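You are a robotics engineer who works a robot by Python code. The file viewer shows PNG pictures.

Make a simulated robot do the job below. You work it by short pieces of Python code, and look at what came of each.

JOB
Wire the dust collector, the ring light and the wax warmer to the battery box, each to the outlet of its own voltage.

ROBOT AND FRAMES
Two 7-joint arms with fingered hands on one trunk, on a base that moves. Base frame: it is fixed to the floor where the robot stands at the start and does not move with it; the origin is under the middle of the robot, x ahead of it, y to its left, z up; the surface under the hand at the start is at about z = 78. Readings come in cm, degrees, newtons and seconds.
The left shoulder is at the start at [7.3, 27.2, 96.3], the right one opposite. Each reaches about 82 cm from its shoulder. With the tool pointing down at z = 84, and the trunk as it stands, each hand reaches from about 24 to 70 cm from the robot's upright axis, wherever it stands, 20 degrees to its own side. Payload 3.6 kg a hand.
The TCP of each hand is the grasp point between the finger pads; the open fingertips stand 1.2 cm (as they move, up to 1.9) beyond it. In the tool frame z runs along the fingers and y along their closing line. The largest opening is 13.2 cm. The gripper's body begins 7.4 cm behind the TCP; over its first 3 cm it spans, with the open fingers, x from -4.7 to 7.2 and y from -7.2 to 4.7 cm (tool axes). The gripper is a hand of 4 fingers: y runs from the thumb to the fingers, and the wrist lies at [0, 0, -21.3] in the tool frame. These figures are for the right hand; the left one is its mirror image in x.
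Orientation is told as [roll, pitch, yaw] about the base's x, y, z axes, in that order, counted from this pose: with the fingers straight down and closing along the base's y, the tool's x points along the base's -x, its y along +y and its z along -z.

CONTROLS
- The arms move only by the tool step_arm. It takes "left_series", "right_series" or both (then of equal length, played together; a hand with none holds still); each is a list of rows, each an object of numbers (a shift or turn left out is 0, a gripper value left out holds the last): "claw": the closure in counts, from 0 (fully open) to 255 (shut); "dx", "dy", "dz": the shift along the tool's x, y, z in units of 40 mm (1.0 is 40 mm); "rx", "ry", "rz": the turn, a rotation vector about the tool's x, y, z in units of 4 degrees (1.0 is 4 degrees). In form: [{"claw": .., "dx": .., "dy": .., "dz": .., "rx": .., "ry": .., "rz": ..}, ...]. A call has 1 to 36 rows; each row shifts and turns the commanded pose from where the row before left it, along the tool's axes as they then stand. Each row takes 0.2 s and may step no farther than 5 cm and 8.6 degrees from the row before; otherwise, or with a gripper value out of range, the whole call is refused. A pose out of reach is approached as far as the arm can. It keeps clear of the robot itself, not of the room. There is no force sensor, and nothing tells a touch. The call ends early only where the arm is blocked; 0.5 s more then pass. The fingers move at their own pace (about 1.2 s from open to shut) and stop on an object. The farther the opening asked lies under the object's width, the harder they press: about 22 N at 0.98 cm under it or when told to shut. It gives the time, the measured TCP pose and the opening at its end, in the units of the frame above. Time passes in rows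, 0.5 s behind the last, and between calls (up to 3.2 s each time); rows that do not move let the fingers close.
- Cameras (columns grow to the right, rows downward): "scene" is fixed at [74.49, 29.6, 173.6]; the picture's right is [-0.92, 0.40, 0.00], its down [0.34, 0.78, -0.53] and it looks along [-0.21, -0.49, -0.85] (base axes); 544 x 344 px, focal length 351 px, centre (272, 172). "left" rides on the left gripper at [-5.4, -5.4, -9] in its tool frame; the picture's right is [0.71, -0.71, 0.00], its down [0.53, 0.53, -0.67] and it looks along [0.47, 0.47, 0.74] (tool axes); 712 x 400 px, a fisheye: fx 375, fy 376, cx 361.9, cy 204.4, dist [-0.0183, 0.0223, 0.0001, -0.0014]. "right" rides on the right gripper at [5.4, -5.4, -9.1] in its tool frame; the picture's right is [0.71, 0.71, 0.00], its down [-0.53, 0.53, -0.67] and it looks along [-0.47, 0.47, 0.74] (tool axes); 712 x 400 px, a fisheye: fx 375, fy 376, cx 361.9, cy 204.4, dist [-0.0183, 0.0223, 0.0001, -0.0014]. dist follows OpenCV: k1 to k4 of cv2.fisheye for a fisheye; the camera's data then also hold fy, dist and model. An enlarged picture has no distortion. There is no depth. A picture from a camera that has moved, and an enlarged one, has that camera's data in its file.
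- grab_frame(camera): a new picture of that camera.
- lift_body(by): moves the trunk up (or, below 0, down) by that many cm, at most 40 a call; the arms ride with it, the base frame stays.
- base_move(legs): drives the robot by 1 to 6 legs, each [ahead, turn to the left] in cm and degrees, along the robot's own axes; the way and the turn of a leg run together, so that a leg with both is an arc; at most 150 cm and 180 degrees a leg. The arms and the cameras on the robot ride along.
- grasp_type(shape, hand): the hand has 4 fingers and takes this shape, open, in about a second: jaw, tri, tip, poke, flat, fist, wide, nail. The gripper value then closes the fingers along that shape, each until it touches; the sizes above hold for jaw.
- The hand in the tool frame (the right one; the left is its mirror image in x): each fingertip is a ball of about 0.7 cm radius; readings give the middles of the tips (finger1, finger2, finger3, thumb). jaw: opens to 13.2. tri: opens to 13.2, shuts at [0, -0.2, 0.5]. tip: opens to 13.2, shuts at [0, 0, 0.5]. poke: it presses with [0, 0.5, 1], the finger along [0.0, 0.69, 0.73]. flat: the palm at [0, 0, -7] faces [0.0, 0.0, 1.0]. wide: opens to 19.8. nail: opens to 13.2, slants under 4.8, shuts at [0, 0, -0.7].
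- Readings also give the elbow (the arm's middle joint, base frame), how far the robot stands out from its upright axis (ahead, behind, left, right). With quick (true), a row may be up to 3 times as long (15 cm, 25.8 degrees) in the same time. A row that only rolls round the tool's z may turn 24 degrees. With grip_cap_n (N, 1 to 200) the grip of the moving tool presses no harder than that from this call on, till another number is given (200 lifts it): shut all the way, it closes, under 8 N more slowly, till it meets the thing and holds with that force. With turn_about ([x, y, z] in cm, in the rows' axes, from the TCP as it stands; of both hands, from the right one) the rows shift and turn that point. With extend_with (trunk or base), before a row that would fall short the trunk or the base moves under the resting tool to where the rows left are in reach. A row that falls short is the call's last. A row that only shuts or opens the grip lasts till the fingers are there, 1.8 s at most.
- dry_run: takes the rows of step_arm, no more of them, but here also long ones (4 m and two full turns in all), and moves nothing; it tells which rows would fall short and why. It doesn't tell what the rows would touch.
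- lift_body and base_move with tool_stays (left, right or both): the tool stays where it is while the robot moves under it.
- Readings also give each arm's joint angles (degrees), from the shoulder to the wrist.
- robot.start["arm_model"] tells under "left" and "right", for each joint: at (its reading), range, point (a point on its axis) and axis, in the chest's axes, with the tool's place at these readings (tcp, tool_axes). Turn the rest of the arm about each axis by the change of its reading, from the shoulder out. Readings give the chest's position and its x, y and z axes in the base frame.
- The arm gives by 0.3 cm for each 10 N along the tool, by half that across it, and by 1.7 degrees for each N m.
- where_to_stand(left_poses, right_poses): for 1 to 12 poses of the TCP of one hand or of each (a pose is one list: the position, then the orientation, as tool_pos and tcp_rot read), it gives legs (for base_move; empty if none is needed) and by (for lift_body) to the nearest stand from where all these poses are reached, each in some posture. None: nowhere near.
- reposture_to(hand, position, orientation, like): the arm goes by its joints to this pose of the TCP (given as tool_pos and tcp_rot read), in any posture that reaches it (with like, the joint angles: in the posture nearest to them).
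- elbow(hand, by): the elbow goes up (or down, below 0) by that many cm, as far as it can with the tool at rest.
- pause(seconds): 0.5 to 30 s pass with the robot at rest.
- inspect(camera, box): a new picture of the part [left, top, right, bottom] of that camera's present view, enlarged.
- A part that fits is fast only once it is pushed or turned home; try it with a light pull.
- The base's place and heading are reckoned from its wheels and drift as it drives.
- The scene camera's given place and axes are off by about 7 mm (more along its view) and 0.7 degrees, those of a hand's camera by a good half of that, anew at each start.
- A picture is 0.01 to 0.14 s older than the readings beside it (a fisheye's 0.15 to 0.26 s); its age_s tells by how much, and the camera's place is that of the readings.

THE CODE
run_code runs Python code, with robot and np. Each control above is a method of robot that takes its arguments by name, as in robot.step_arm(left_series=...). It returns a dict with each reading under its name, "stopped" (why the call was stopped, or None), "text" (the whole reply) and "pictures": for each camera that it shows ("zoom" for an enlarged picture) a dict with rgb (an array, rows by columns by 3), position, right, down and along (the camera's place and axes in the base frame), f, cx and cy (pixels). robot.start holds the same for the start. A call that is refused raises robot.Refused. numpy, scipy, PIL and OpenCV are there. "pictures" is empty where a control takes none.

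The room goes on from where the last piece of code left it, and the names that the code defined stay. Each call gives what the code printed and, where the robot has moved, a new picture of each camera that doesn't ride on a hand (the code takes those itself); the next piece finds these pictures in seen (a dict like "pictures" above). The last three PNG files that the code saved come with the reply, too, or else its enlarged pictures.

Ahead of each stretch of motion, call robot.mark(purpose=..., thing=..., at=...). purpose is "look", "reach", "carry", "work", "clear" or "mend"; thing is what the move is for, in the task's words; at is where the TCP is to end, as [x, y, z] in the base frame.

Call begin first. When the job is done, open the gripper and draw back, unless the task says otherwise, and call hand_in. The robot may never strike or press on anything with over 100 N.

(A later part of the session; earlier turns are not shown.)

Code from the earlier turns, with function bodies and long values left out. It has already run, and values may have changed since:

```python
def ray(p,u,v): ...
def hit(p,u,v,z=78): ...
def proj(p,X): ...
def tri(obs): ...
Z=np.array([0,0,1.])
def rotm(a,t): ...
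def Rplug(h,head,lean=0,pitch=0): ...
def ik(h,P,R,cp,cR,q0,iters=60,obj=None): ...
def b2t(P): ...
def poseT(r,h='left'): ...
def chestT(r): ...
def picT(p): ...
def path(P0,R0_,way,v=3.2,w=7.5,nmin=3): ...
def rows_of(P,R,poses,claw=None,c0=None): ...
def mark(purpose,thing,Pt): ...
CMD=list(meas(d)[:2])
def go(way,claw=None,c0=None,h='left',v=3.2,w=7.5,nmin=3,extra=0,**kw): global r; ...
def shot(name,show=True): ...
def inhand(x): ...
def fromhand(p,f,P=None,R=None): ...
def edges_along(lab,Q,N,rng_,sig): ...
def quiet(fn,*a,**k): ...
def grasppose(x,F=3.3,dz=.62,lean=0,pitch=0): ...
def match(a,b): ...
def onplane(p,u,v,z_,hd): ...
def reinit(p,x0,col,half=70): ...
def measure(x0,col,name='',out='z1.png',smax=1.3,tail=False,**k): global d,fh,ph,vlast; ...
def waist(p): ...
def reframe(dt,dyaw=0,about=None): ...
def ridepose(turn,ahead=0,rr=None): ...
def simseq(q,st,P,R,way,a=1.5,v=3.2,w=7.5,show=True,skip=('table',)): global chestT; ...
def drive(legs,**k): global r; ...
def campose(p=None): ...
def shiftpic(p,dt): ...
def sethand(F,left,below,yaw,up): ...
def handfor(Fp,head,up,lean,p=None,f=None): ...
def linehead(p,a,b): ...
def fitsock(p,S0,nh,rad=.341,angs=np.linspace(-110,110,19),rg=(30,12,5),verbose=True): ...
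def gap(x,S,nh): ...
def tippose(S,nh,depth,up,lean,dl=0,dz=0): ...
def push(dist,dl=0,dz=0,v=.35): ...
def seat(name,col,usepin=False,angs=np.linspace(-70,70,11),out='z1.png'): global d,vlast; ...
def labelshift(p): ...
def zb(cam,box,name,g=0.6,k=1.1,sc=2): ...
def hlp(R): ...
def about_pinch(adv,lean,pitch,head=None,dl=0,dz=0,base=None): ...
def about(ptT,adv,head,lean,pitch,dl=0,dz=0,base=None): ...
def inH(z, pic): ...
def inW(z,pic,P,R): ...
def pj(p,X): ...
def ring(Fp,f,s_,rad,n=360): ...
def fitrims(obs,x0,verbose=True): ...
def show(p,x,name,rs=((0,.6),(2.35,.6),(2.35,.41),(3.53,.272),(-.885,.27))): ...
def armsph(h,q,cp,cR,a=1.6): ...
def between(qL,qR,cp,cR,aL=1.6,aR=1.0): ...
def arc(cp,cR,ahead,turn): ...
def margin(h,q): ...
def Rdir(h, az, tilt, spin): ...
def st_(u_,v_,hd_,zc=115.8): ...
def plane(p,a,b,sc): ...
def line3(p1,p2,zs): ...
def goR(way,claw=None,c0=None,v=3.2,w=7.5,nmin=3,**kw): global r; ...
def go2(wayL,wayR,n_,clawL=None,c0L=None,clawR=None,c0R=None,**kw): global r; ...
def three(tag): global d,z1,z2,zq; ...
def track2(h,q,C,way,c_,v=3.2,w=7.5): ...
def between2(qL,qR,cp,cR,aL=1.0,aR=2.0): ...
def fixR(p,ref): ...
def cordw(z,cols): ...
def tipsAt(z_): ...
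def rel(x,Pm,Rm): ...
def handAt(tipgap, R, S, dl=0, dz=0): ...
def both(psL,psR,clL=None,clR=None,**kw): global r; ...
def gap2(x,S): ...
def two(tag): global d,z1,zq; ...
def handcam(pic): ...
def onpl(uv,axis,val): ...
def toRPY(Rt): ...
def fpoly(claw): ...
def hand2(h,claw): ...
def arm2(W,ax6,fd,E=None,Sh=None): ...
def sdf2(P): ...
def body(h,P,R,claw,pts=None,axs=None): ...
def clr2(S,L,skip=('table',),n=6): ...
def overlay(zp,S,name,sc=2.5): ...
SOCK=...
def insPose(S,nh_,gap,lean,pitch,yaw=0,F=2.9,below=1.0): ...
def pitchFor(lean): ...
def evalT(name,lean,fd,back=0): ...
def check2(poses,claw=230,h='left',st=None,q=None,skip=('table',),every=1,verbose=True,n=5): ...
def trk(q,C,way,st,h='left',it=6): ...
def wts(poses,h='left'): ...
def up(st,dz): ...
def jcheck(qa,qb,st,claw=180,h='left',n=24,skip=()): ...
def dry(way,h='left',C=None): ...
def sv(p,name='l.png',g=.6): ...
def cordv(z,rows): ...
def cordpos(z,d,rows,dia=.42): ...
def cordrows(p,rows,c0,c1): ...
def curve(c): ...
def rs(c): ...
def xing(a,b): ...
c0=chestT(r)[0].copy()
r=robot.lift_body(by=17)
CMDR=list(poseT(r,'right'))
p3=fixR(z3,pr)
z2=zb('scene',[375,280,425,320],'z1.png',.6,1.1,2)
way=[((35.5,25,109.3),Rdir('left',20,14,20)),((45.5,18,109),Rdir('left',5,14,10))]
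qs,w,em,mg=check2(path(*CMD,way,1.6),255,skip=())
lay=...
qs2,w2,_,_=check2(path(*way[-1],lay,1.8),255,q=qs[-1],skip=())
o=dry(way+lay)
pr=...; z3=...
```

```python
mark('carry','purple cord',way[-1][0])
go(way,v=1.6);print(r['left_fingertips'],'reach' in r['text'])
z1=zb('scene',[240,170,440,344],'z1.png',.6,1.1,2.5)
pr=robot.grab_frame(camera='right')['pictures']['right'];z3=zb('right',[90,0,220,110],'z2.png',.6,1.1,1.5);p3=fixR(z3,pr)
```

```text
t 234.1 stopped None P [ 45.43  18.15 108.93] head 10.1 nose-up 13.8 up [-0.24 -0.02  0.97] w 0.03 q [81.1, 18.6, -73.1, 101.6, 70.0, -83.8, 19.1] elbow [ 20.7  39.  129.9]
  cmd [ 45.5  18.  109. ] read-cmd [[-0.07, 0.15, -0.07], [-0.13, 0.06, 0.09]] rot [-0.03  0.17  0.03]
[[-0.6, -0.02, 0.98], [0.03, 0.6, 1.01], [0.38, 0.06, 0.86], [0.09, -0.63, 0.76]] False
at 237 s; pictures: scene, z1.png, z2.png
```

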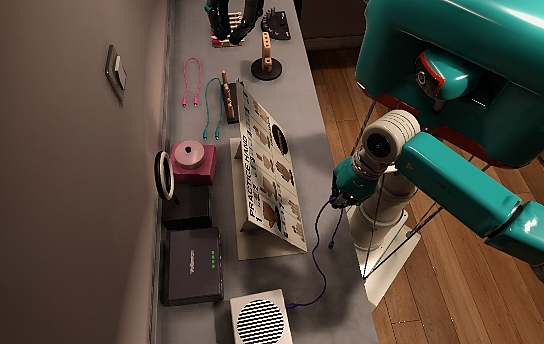

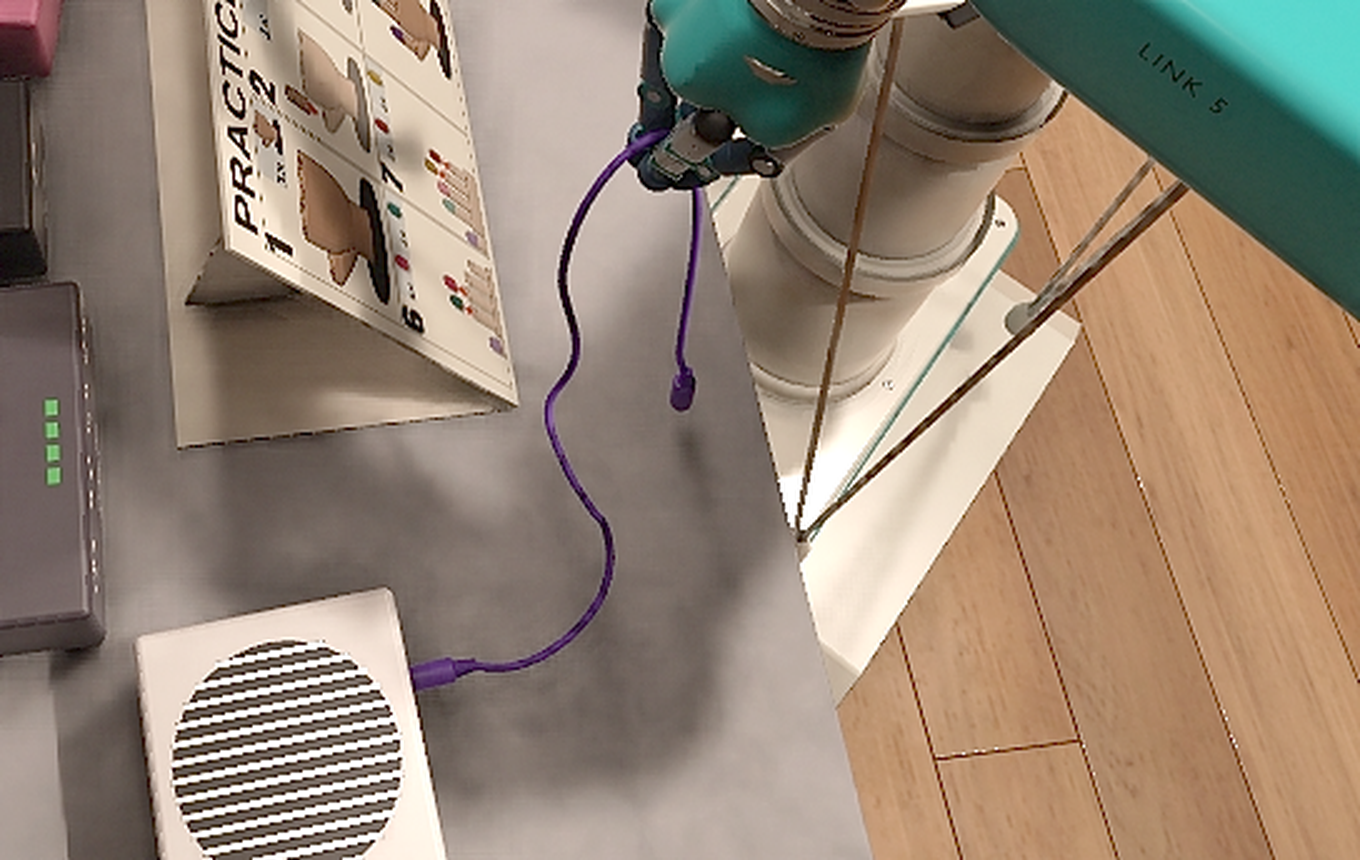

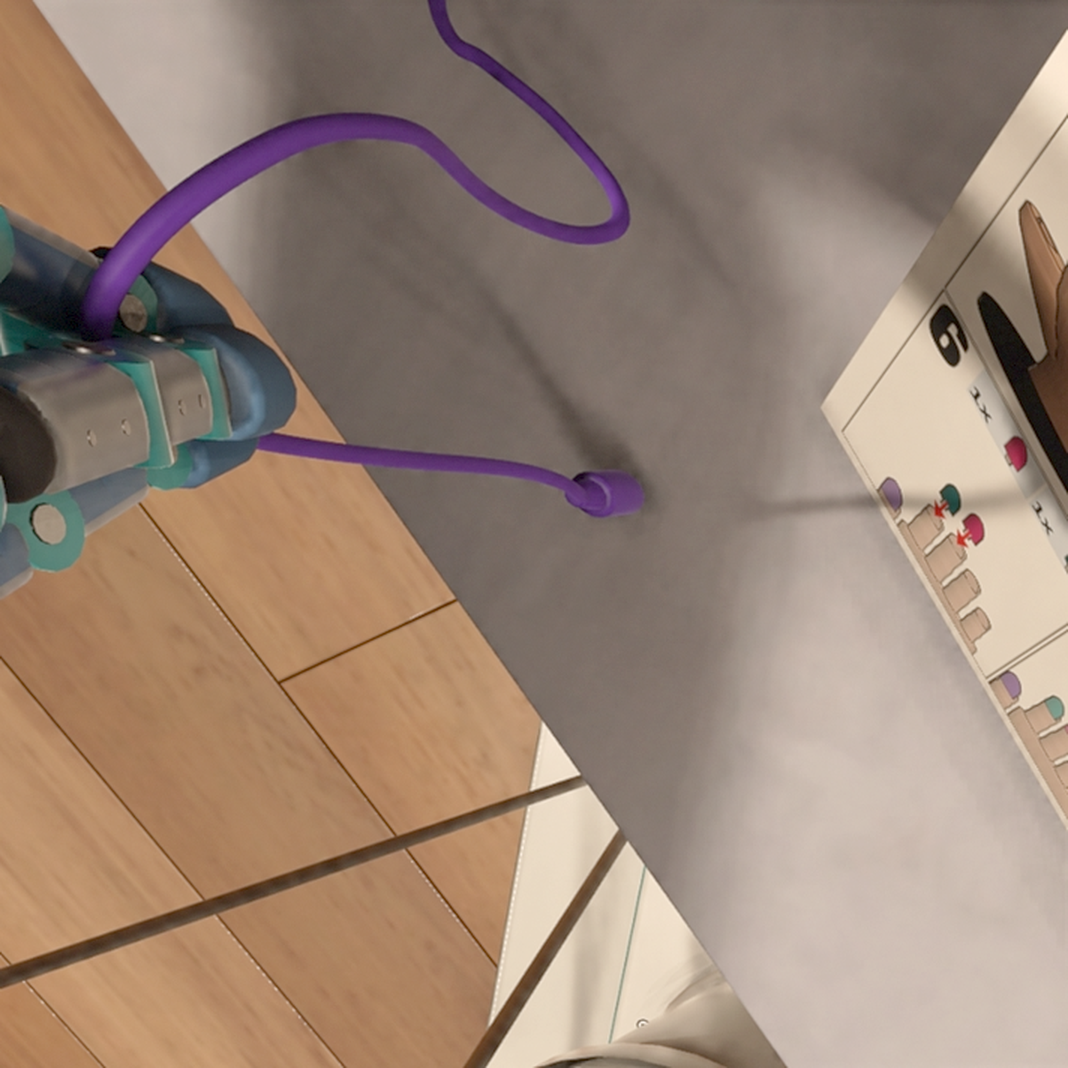

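```python
print(tri([(picT(z1),681/2.5,372/2.5),(p3,580/1.5,492/1.5)]))
for endP,tl,az in(((46,-2,86),35,-55),((46,0,86),30,-50),((46,-3,85),42,-55),((46,2,86),25,-50)):
    lay=[((46.5,13,106.3),Rdir('left',-10,16,5)),((46.5,7,100),Rdir('left',-35,22,0)),((46.3,(7+endP[1])/2-.5,93),Rdir('left',az,tl-5,-5)),(endP,Rdir('left',az,tl,-5))]
    qs2,w2,_,_=check2(path(*CMD,lay,1.8),255,skip=());o=dry(lay)
```

```text
(array([40.46, 19.02, 81.94]), [0.82, 0.82])
rows 20 ikerr 0.01 margin 19 q [ 52.  -4. -90.  72.  57. -40.  -4.] j4 min/max 72.0 101.0 elbow [ 19.  27. 113.] [(4.62, ('poster', 'fing'), 19), (4.74, ('poster', 'knuck'), 19), (5.54, ('table', 'fing'), 19), (6.07, ('table', 'knuck'), 19), (8.76, ('poster', 'palm'), 19)]
every row is in reach
left fingertips at the last pose, as now bent (base frame): [[43.3, -16.6, 84.4], [44.0, -16.8, 84.7], [44.2, -16.1, 84.4], [43.6, -15.8, 84.2]]
rows 19 ikerr 0.01 margin 19 q [ 55.  -4. -91.  74.  53. -45.   1.] j4 min/max 74.0 101.0 elbow [ 20.  28. 114.] [(4.64, ('poster', 'fing'), 18), (4.8, ('poster', 'knuck'), 18), (5.57, ('table', 'fing'), 18), (6.27, ('table', 'knuck'), 18), (9.01, ('poster', 'palm'), 18)]
every row is in reach
left fingertips at the last pose, as now bent (base frame): [[43.9, -14.6, 84.3], [44.6, -14.8, 84.6], [44.8, -14.1, 84.4], [44.2, -13.8, 84.2]]
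rows 21 ikerr 0.01 margin 19 q [ 48.  -4. -91.  70.  58. -32. -10.] j4 min/max 70.0 101.0 elbow [ 18.  27. 111.] [(4.11, ('poster', 'fing'), 20), (4.28, ('poster', 'knuck'), 20), (4.51, ('table', 'fing'), 20), (4.8, ('table', 'knuck'), 20), (5.31, ('plate', 'fing'), 20)]
every row is in reach
left fingertips at the last pose, as now bent (base frame): [[43.0, -17.6, 83.4], [43.7, -17.8, 83.8], [43.9, -17.2, 83.5], [43.3, -16.8, 83.2]]
rows 19 ikerr 0.01 margin 19 q [ 57.  -4. -91.  73.  57. -49.  -1.] j4 min/max 73.0 101.0 elbow [ 21.  28. 115.] [(4.65, ('poster', 'fing'), 18), (4.75, ('poster', 'knuck'), 18), (5.6, ('table', 'fing'), 18), (6.45, ('table', 'knuck'), 18), (8.8, ('poster', 'palm'), 18)]
every row is in reach
left fingertips at the last pose, as now bent (base frame): [[44.4, -12.6, 84.3], [45.2, -12.9, 84.5], [45.3, -12.2, 84.3], [44.7, -11.8, 84.2]]
at 237 s; pictures: scene
```

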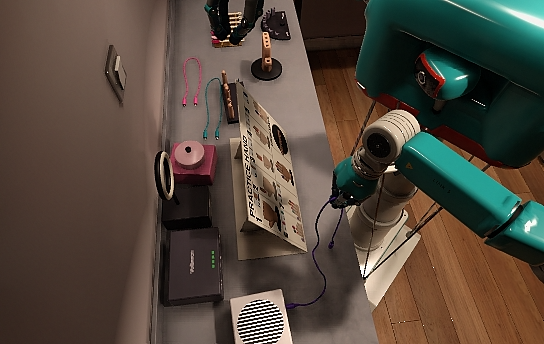

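```python
lay=[((47,12.5,106),Rdir('left',-10,15,0)),((47.5,6,99),Rdir('left',-35,20,-15))]
check2(path(*CMD,lay,1.7),255,skip=())
mark('carry','purple cord',[47,-2,86])
go(lay,v=1.7);print(r['left_fingertips'],'reach' in r['text'])
z1=zb('scene',[240,150,440,324],'z1.png',.6,1.1,2.5)
pr=robot.grab_frame(camera='right')['pictures']['right'];z3=zb('right',[90,0,240,130],'z2.png',.6,1.1,1.5);p3=fixR(z3,pr)
```

```text
rows 12 ikerr 0.01 margin 26 q [ 73.   3. -83.  90.  62. -66.  -1.] j4 min/max 90.0 101.0 elbow [ 24.  32. 123.] []
t 239.4 stopped None P [47.43  6.25 98.91] head -13.7 nose-up 18.5 up [-0.28  0.19  0.94] w 0.03 q [73.6, 3.7, -82.9, 90.1, 62.3, -65.5, -0.8] elbow [ 23.5  32.6 123.4]
  cmd [47.5  6.  99. ] read-cmd [[-0.07, 0.25, -0.09], [-0.16, 0.14, 0.08]] rot [0.15 0.14 0.19]
[[-0.6, -0.02, 0.98], [0.03, 0.6, 1.01], [0.38, 0.06, 0.86], [0.0, -0.71, 0.77]] False
at 242 s; pictures: scene, z1.png, z2.png
```

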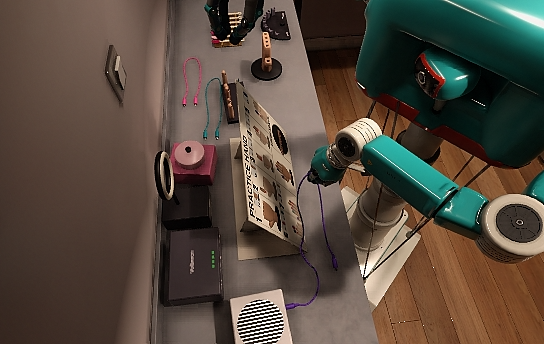

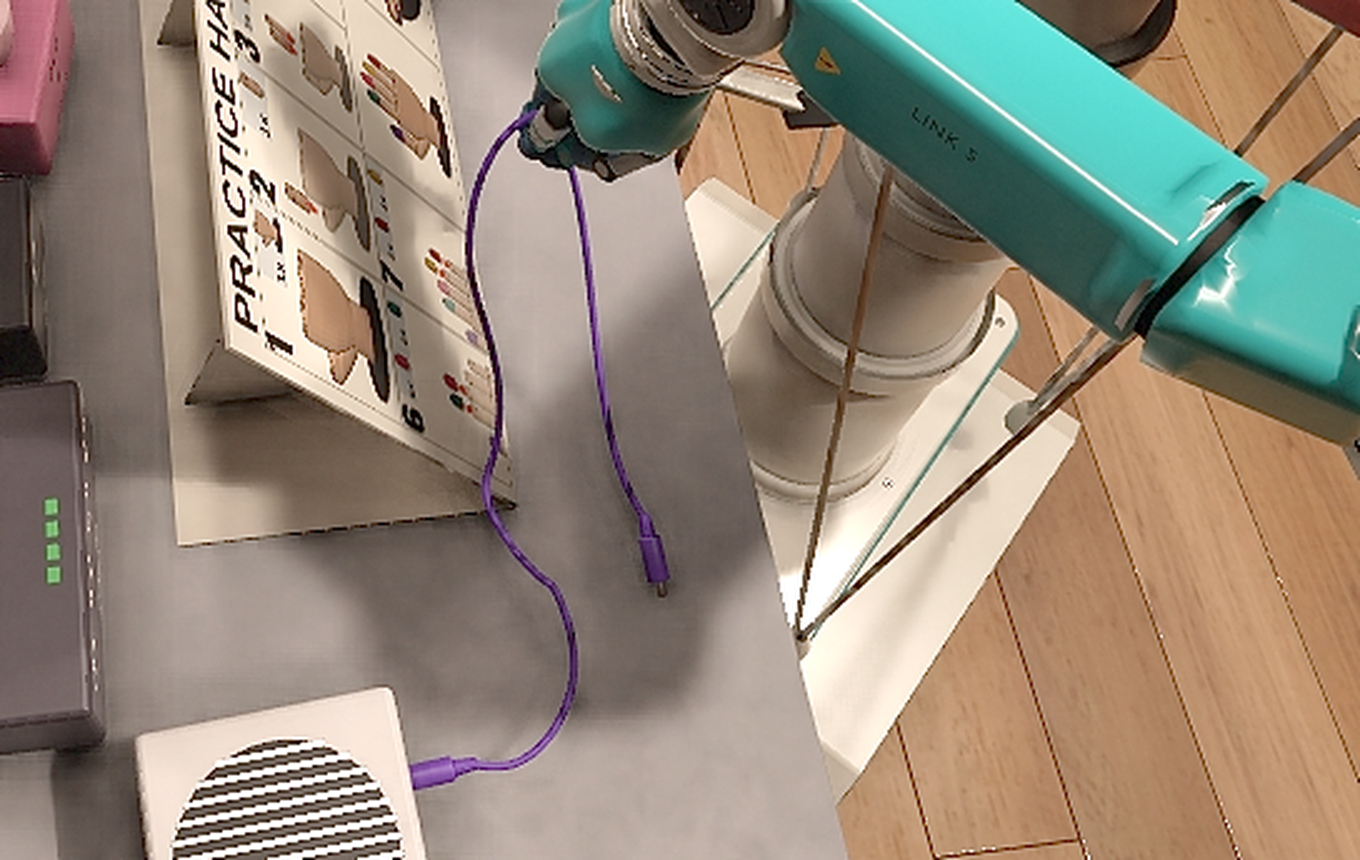

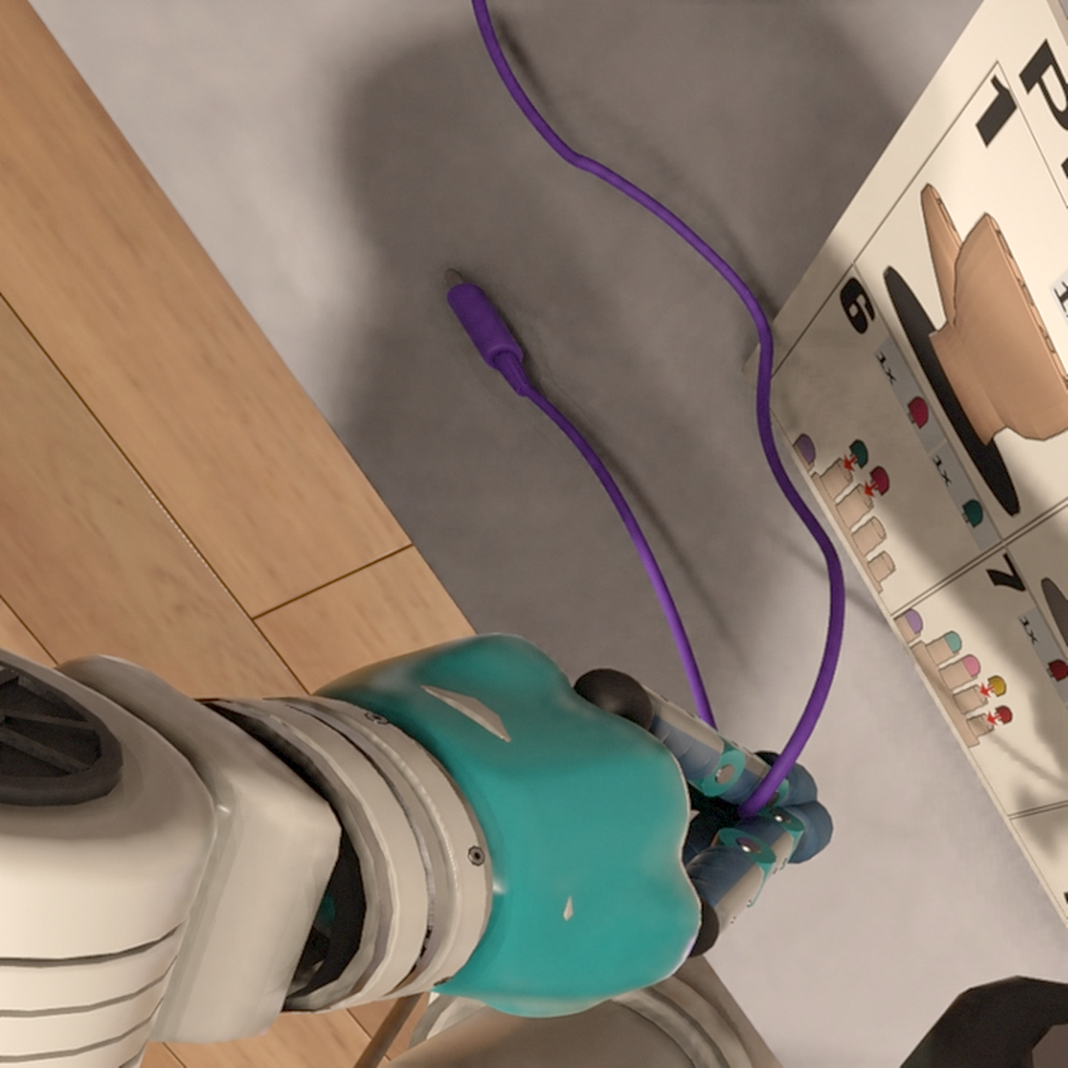

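```python
lay=[((46.8,1,92),Rdir('left',-50,26,-10)),((45.5,-2.5,84.5),Rdir('left',-55,36,0))]
check2(path(*CMD,lay,1.9),255,skip=());o=dry(lay)
if 'every row' in o['text']:
    go(lay,v=1.9);print(r['left_fingertips'],'reach' in r['text'])
    z1=zb('scene',[240,150,440,324],'z1.png',.6,1.1,2.5)
    pr=robot.grab_frame(camera='right')['pictures']['right'];z3=zb('right',[90,0,260,150],'z2.png',.6,1.1,1.5);p3=fixR(z3,pr)
```

```text
rows 11 ikerr 0.01 margin 18 q [ 49.  -5. -90.  70.  55. -39.  -1.] j4 min/max 70.0 89.0 elbow [ 18.  26. 111.] [(4.04, ('table', 'fing'), 10), (4.31, ('poster', 'fing'), 10), (4.43, ('poster', 'knuck'), 10), (4.52, ('table', 'knuck'), 10), (5.09, ('plate', 'fing'), 10)]
every row is in reach
left fingertips at the last pose, as now bent (base frame): [[42.6, -16.9, 82.9], [43.4, -17.1, 83.2], [43.5, -16.4, 82.9], [42.8, -16.1, 82.6]]
t 248.8 stopped None P [45.32 -2.44 84.41] head 5.7 nose-up 19.2 up [-0.33  0.48  0.81] w 0.03 q [48.4, -4.6, -89.3, 70.7, 55.0, -39.6, -1.4] elbow [ 17.9  26.4 111.3]
  cmd [45.5 -2.5 84.5] read-cmd [[-0.18, 0.06, -0.09], [-0.21, 0.07, 0.13]] rot [-0.16  0.45  0.2 ]
[[-0.6, -0.02, 0.98], [0.03, 0.6, 1.01], [0.38, 0.06, 0.86], [0.0, -0.71, 0.77]] False
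at 249 s; pictures: scene, z1.png, z2.png
```

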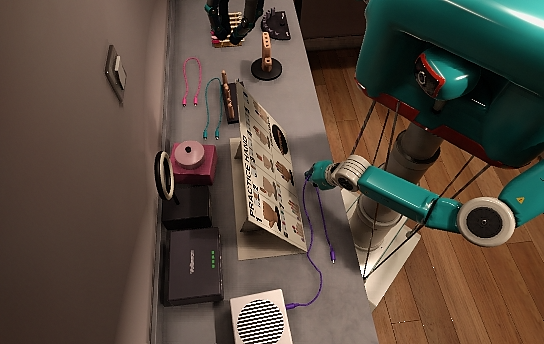

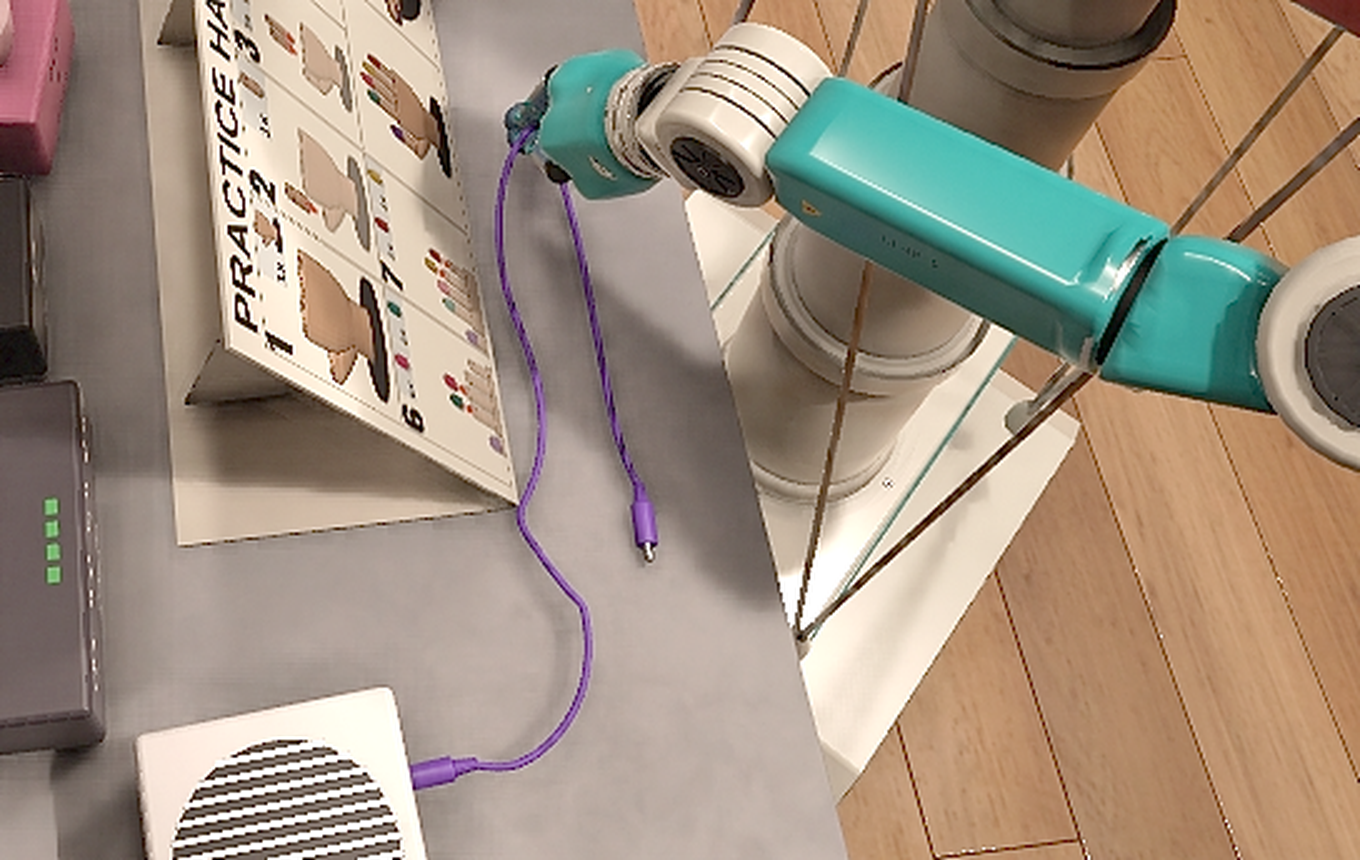

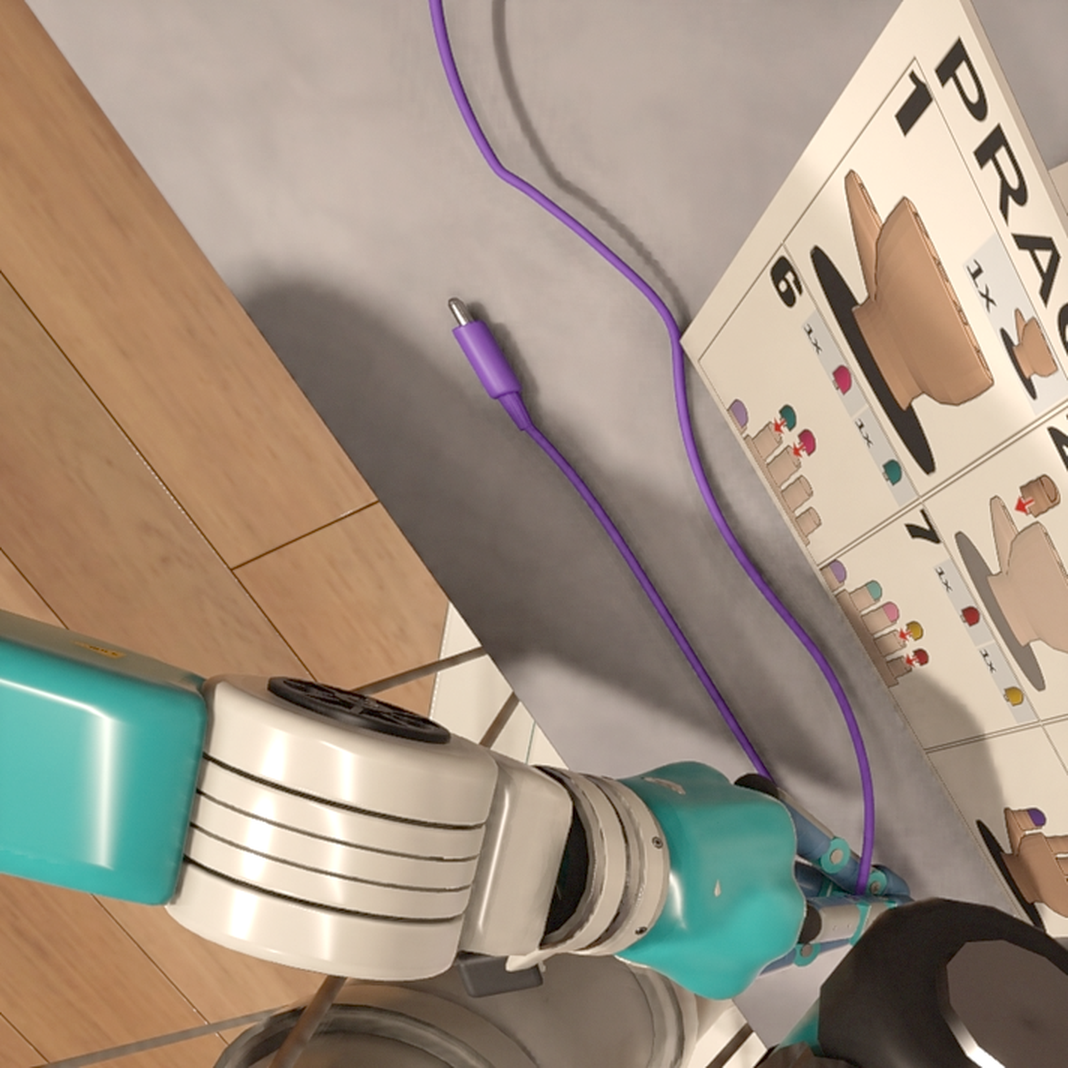

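```python
ps=picT(z1)
a_=hit(ps,646/2.5,543/2.5,79.5);b_=hit(ps,642/2.5,503/2.5,79.5);print(a_,b_,hit(ps,650/2.5,561/2.5,79.5))
Pw=CMD[0]-7*CMD[1][:,2]
mark('clear','purple cord',Pw)
rows=[dict(claw=225.),dict(claw=195.),dict(claw=180.)]
ps_=path(*CMD,[(Pw,CMD[1])],2.0);rows+=rows_of(*CMD,ps_)
r=robot.step_arm(left_series=rows);CMD[:]=ps_[-1];print(r['stopped'],r['clock'],r['left_joint angles'],r['left_grip_width'])
z1=zb('scene',[240,150,440,324],'z1.png',.6,1.1,2.5)
pr=robot.grab_frame(camera='right')['pictures']['right'];sv(pr,'r.png')
```

```text
[41.86 21.9  79.5 ] [41.63 19.61 79.5 ] [41.84 22.93 79.5 ]
None 252.3 [52.2, 6.0, -86.6, 89.6, 52.8, -46.4, 6.5] 3.77
at 252 s; pictures: scene, z1.png, r.png
```

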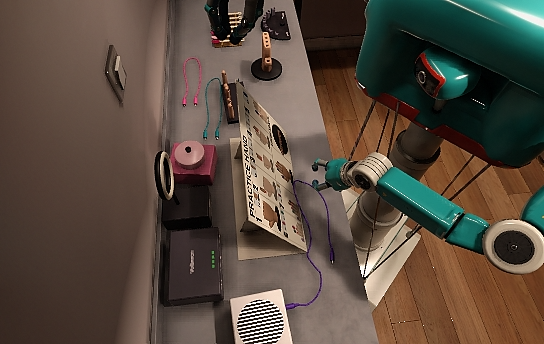

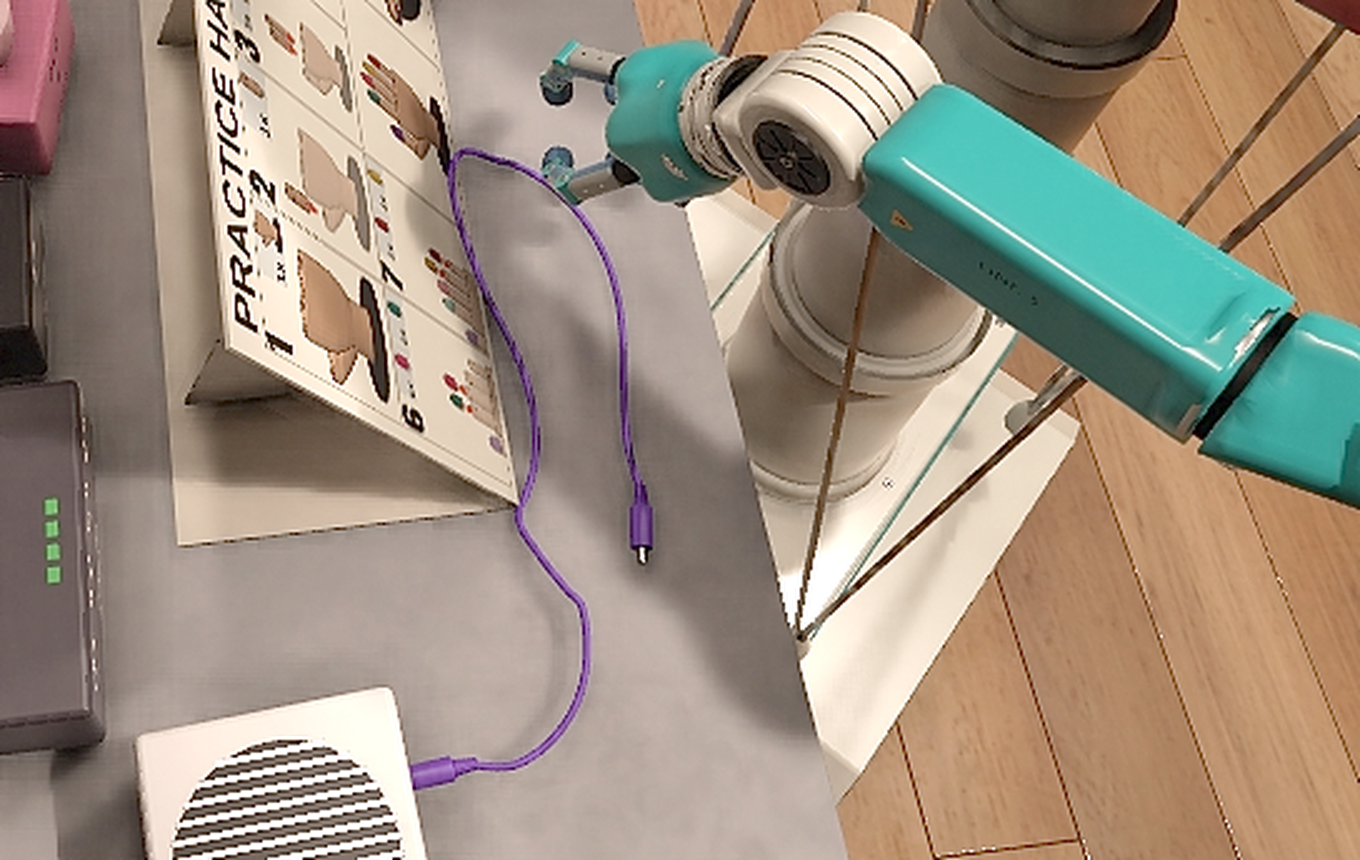

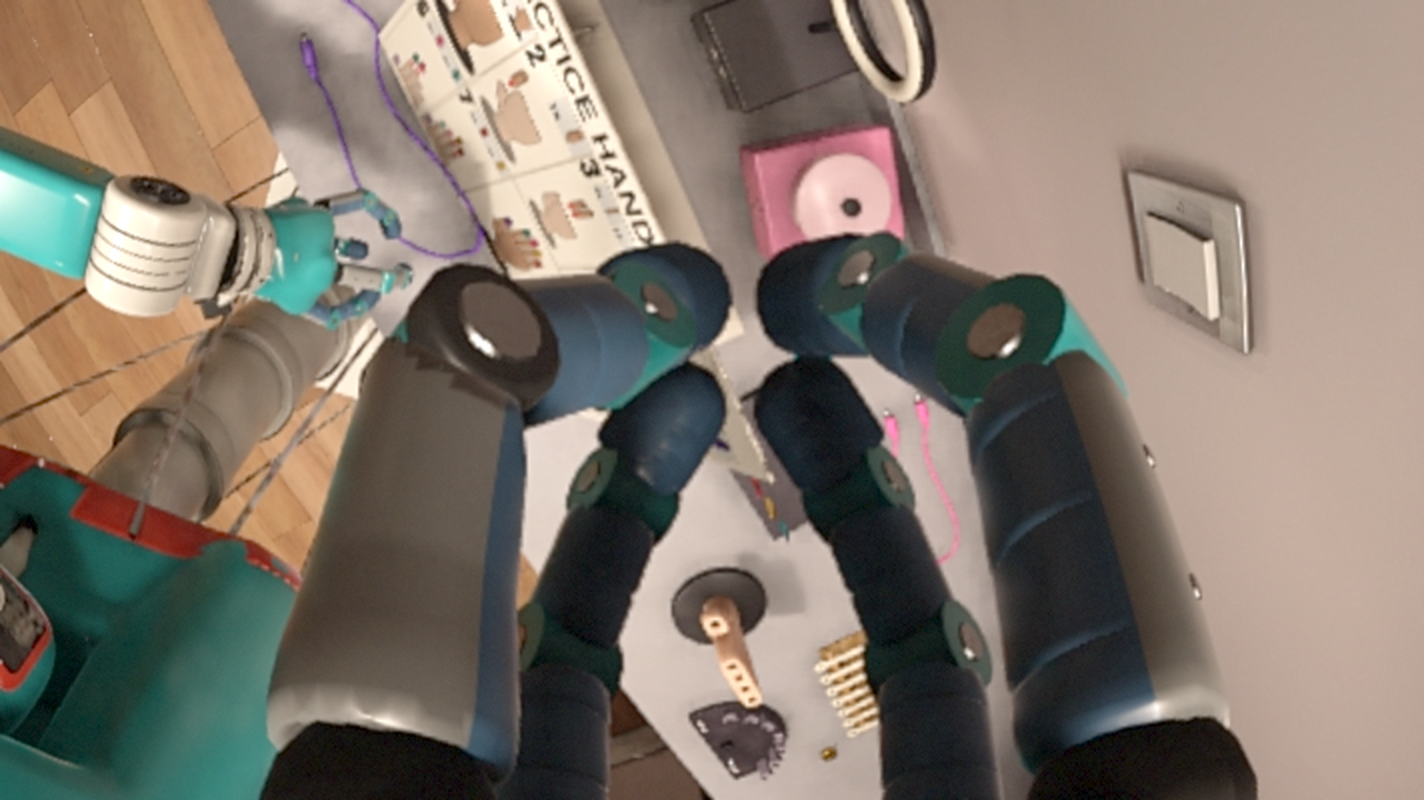

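```python
zS=zb('scene',[330,90,490,300],'z1.png',.6,1.1,3);pS=picT(zS);pR=fixR(pr,pr)
print(zS['rgb'].shape, chestT(r)[0], r['robot x, y, heading'], b2t([*r['robot x, y, heading'][:2],0]))
```

```text
(344, 544, 3) [ 14.63  -4.69 132.57] [12.83, -9.63, 27.0] [14.6  -5.08  0.8 ]
at 252 s; pictures: z1.png
```

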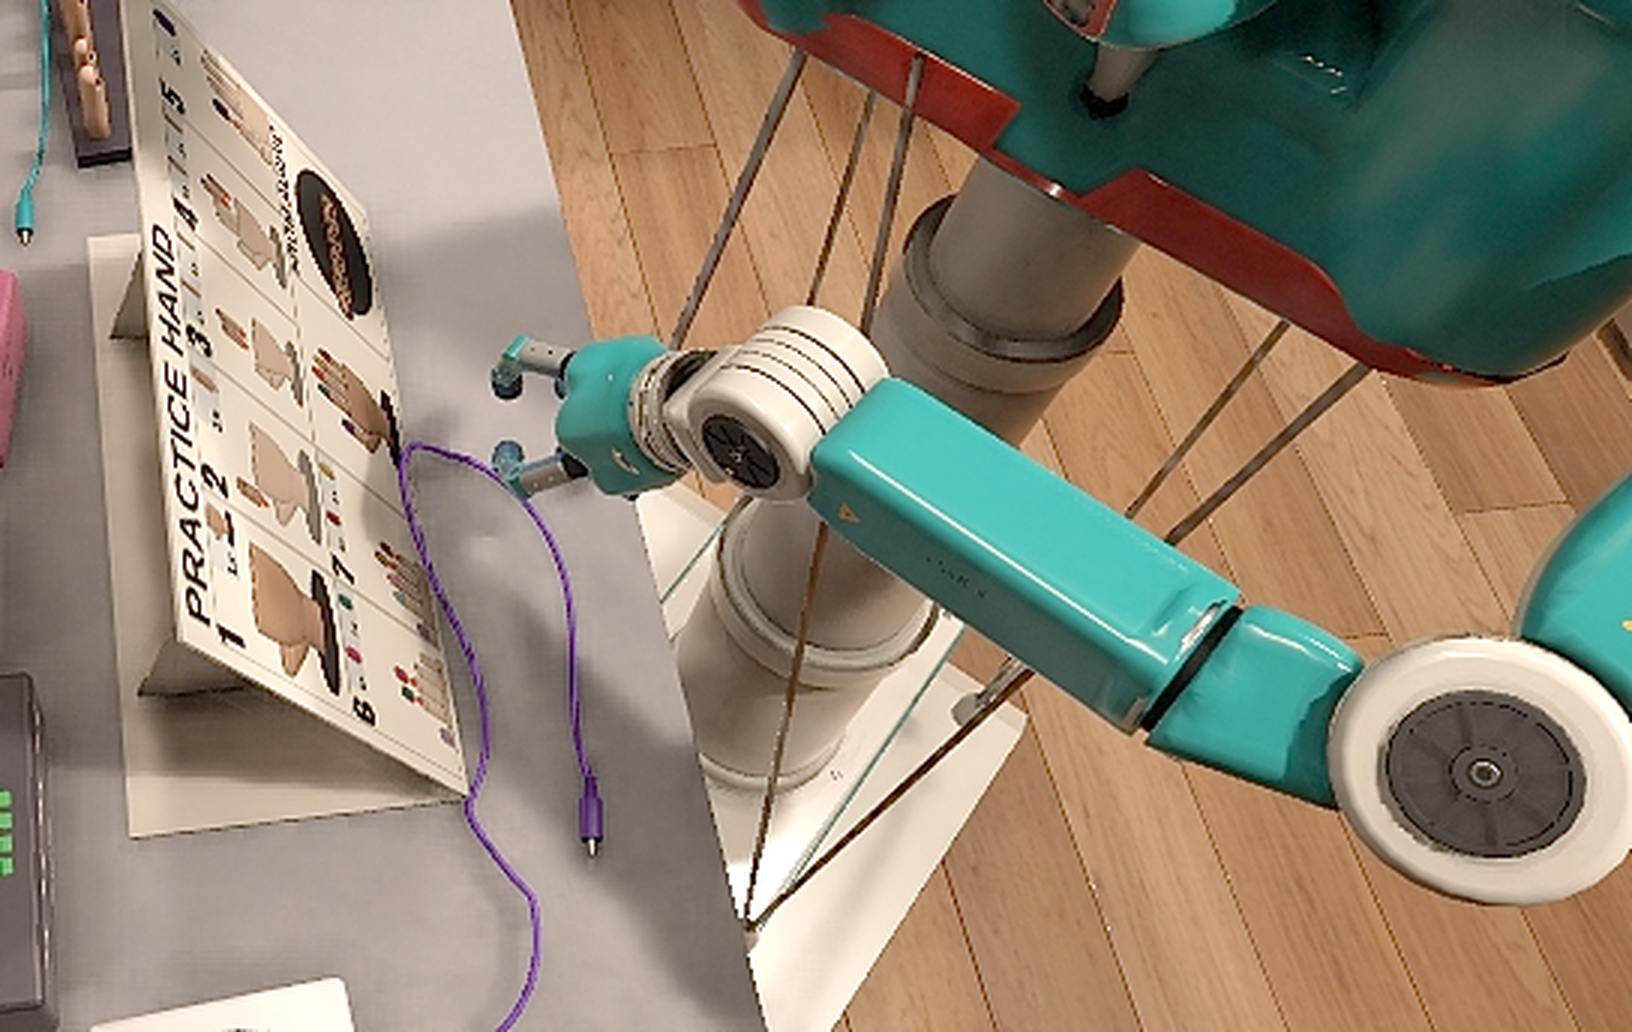

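```python
def line2(a,b):
    N=[];D=[]
    for p,q1,q2,k in(a,b):
        n=np.cross(ray(p,q1[0]/k,q1[1]/k),ray(p,q2[0]/k,q2[1]/k));N.append(n);D.append(n@p['position'])
    def at(zz): return np.linalg.solve(np.array(N+[Z]),np.array(D+[zz]))
    return at
Rb=rotm(Z,np.radians(44));cb=np.array([14.6,-5.08,0])
for nm,a,b in(('A',((748,925),(918,60)),((228,325),(137,530))),('B',((752,928),(1368,372)),((280,174),(0,347))),('C',((975,700),(1285,325)),((215,333),(0,415))),('D',((678,340),(802,55)),((375,328),(235,530)))):
    f=line2((pS,*a,3),(pR,*b,2));print(nm,[((f(zz)-cb)@Rb).round(1).tolist() for zz in(25,76,79,112)])
```

```text
A [[16.0, 10.9, 25.0], [12.5, 0.8, 76.0], [12.3, 0.2, 79.0], [10.0, -6.4, 112.0]]
B [[18.5, 11.2, 25.0], [12.3, 15.0, 76.0], [11.9, 15.2, 79.0], [7.9, 17.6, 112.0]]
C [[-14.0, 16.2, 25.0], [-0.9, 14.5, 76.0], [-0.2, 14.4, 79.0], [8.3, 13.3, 112.0]]
D [[13.8, -15.5, 25.0], [10.9, -13.6, 76.0], [10.8, -13.5, 79.0], [8.9, -12.2, 112.0]]
at 252 s; pictures: none, as the robot has not moved
```

```python
st=chestT(r);q0=np.array(r['left_joint angles'])
xP=np.array([42.4,22.2,79.5,80,0]);Pg,Rg=grasppose(xP,F=3.05,dz=.5,pitch=-1)
Ph=Pg+[0,0,7]
w0=[((43,10,90),Rdir('left',-50,15,45)),(Ph,Rg)]
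qs,w,_,_=check2(path(*CMD,w0),190,skip=());qh=qs[-1]
def basesim(q,C,st,legs,n=8):
    cp,cR=st;cp=cp.copy();em=0;mg=999
    ax=b2t([*r['robot x, y, heading'][:2],0])
    for ah,tn in legs:
        for i in range(n):
            cp,cR=arc(cp,cR,ah/n,tn/n);q,e=ik('left',*C,cp,cR,q,10);em=max(em,e);mg=min(mg,margin('left',q))
    return q,(cp,cR),em,mg
S4=SOCK['b4'][0]
for hd in(10,0,-10,-20,-30):
    q,st2,em,mg=basesim(qh,(Ph,Rg),st,[(-4,0),(0,hd-44)]);print('heading',hd,q.round(0),round(em,2),round(mg),st2[0].round(1))
    for lean in(-6,):
        pre=insPose(S4,0,1.6,lean,-4);home=insPose(S4,0,0,lean,-9)
        way=[(Pg,Rg)];qs,_=trk(q,(Ph,Rg),way,st2)
        way=[(Pg+[0,0,5],Rg),((48,26,90),Rplug('left',50,0,-2)),((60,27,89),Rplug('left',10,0,-4)),(pre[0]+[-1,0,2],pre[1]),pre,home]
        check2(path(Pg,Rg,way),228,st=st2,q=qs[-1])
```

```text
rows 14 ikerr 0.01 margin 29 q [ 51.   6. -73.  76.  49. -84.  68.] j4 min/max 76.0 90.0 elbow [ 17.  32. 113.] []
heading 10 [ 33.  42. -62. 107.  47. -84.  90.] 0.01 27 [ 11.8  -7.5 132.6]
rows 17 ikerr 4.31 margin 0 q [ 62.   4. -75.   2.  78. -52. -44.] j4 min/max 2.0 106.0 elbow [ 38.  20. 118.] [(0.37, ('bat', 'fing'), 16), (0.37, ('dust', 'knuck'), 16), (0.41, ('bat', 'knuck'), 16), (0.51, ('dust', 'fing'), 16), (0.84, ('poster', 'wrist'), 15)]
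heading 0 [ 25.  52. -59. 116.  46. -82.  98.] 0.01 27 [ 11.8  -7.5 132.6]
rows 17 ikerr 0.01 margin 29 q [ 55.  26. -69.  31.  67. -56. -26.] j4 min/max 31.0 115.0 elbow [ 41.  28. 118.] [(0.37, ('bat', 'fing'), 16), (0.37, ('dust', 'knuck'), 16), (0.41, ('bat', 'knuck'), 16), (0.51, ('dust', 'fing'), 16), (1.89, ('poster', 'wrist'), 13)]
heading -10 [ 15.  62. -56. 124.  44. -77. 106.] 0.01 20 [ 11.8  -7.5 132.6]
rows 17 ikerr 0.0 margin 21 q [ 45.  47. -67.  58.  64. -57. -10.] j4 min/max 58.0 123.0 elbow [ 43.  34. 119.] [(0.37, ('bat', 'fing'), 16), (0.37, ('dust', 'knuck'), 16), (0.41, ('bat', 'knuck'), 16), (0.51, ('dust', 'fing'), 16), (1.62, ('poster', 'wrist'), 16)]
heading -20 [  3.  71. -54. 130.  39. -71. 116.] 0.01 14 [ 11.8  -7.5 132.6]
rows 17 ikerr 0.0 margin 14 q [ 34.  62. -65.  73.  63. -54.  -1.] j4 min/max 73.0 130.0 elbow [ 46.  36. 120.] [(0.37, ('bat', 'fing'), 16), (0.37, ('dust', 'knuck'), 16), (0.41, ('bat', 'knuck'), 16), (0.51, ('dust', 'fing'), 16), (1.28, ('poster', 'wrist'), 16)]
heading -30 [-10.  79. -52. 135.  32. -62. 127.] 0.01 9 [ 11.8  -7.5 132.6]
rows 17 ikerr 0.0 margin 10 q [ 21.  75. -62.  83.  64. -46.   8.] j4 min/max 83.0 134.0 elbow [ 49.  37. 124.] [(0.37, ('bat', 'fing'), 16), (0.37, ('dust', 'knuck'), 16), (0.41, ('bat', 'knuck'), 16), (0.51, ('dust', 'fing'), 16), (1.12, ('poster', 'wrist'), 14)]
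at 252 s; pictures: none, as the robot has not moved
```

```python
mark('reach','purple plug',Pg)
go(w0,claw=190,c0=180);print('reach' in r['text'])
d=shot('p2a',False);dA=d;sv(d['pic'])
zA=zb('left',[316,40,396,140],'z1.png',.6,1.1,1.5)
```

```text
t 255.6 stopped None P [41.73 19.21 87.03] head 80.0 nose-up 1.1 up [-0.   -0.02  1.  ] w 3.46 q [50.9, 6.5, -73.0, 76.7, 48.9, -84.6, 68.2] elbow [ 16.6  32.7 113. ]
  cmd [41.87 19.19 86.98] read-cmd [[-0.14, 0.02, 0.05], [-0.16, 0.1, 0.22]] rot [0.1  0.1  0.02]
False
  cam-cmd [-0.08  0.05  0.08]
at 256 s; pictures: scene, l.png, z1.png
```

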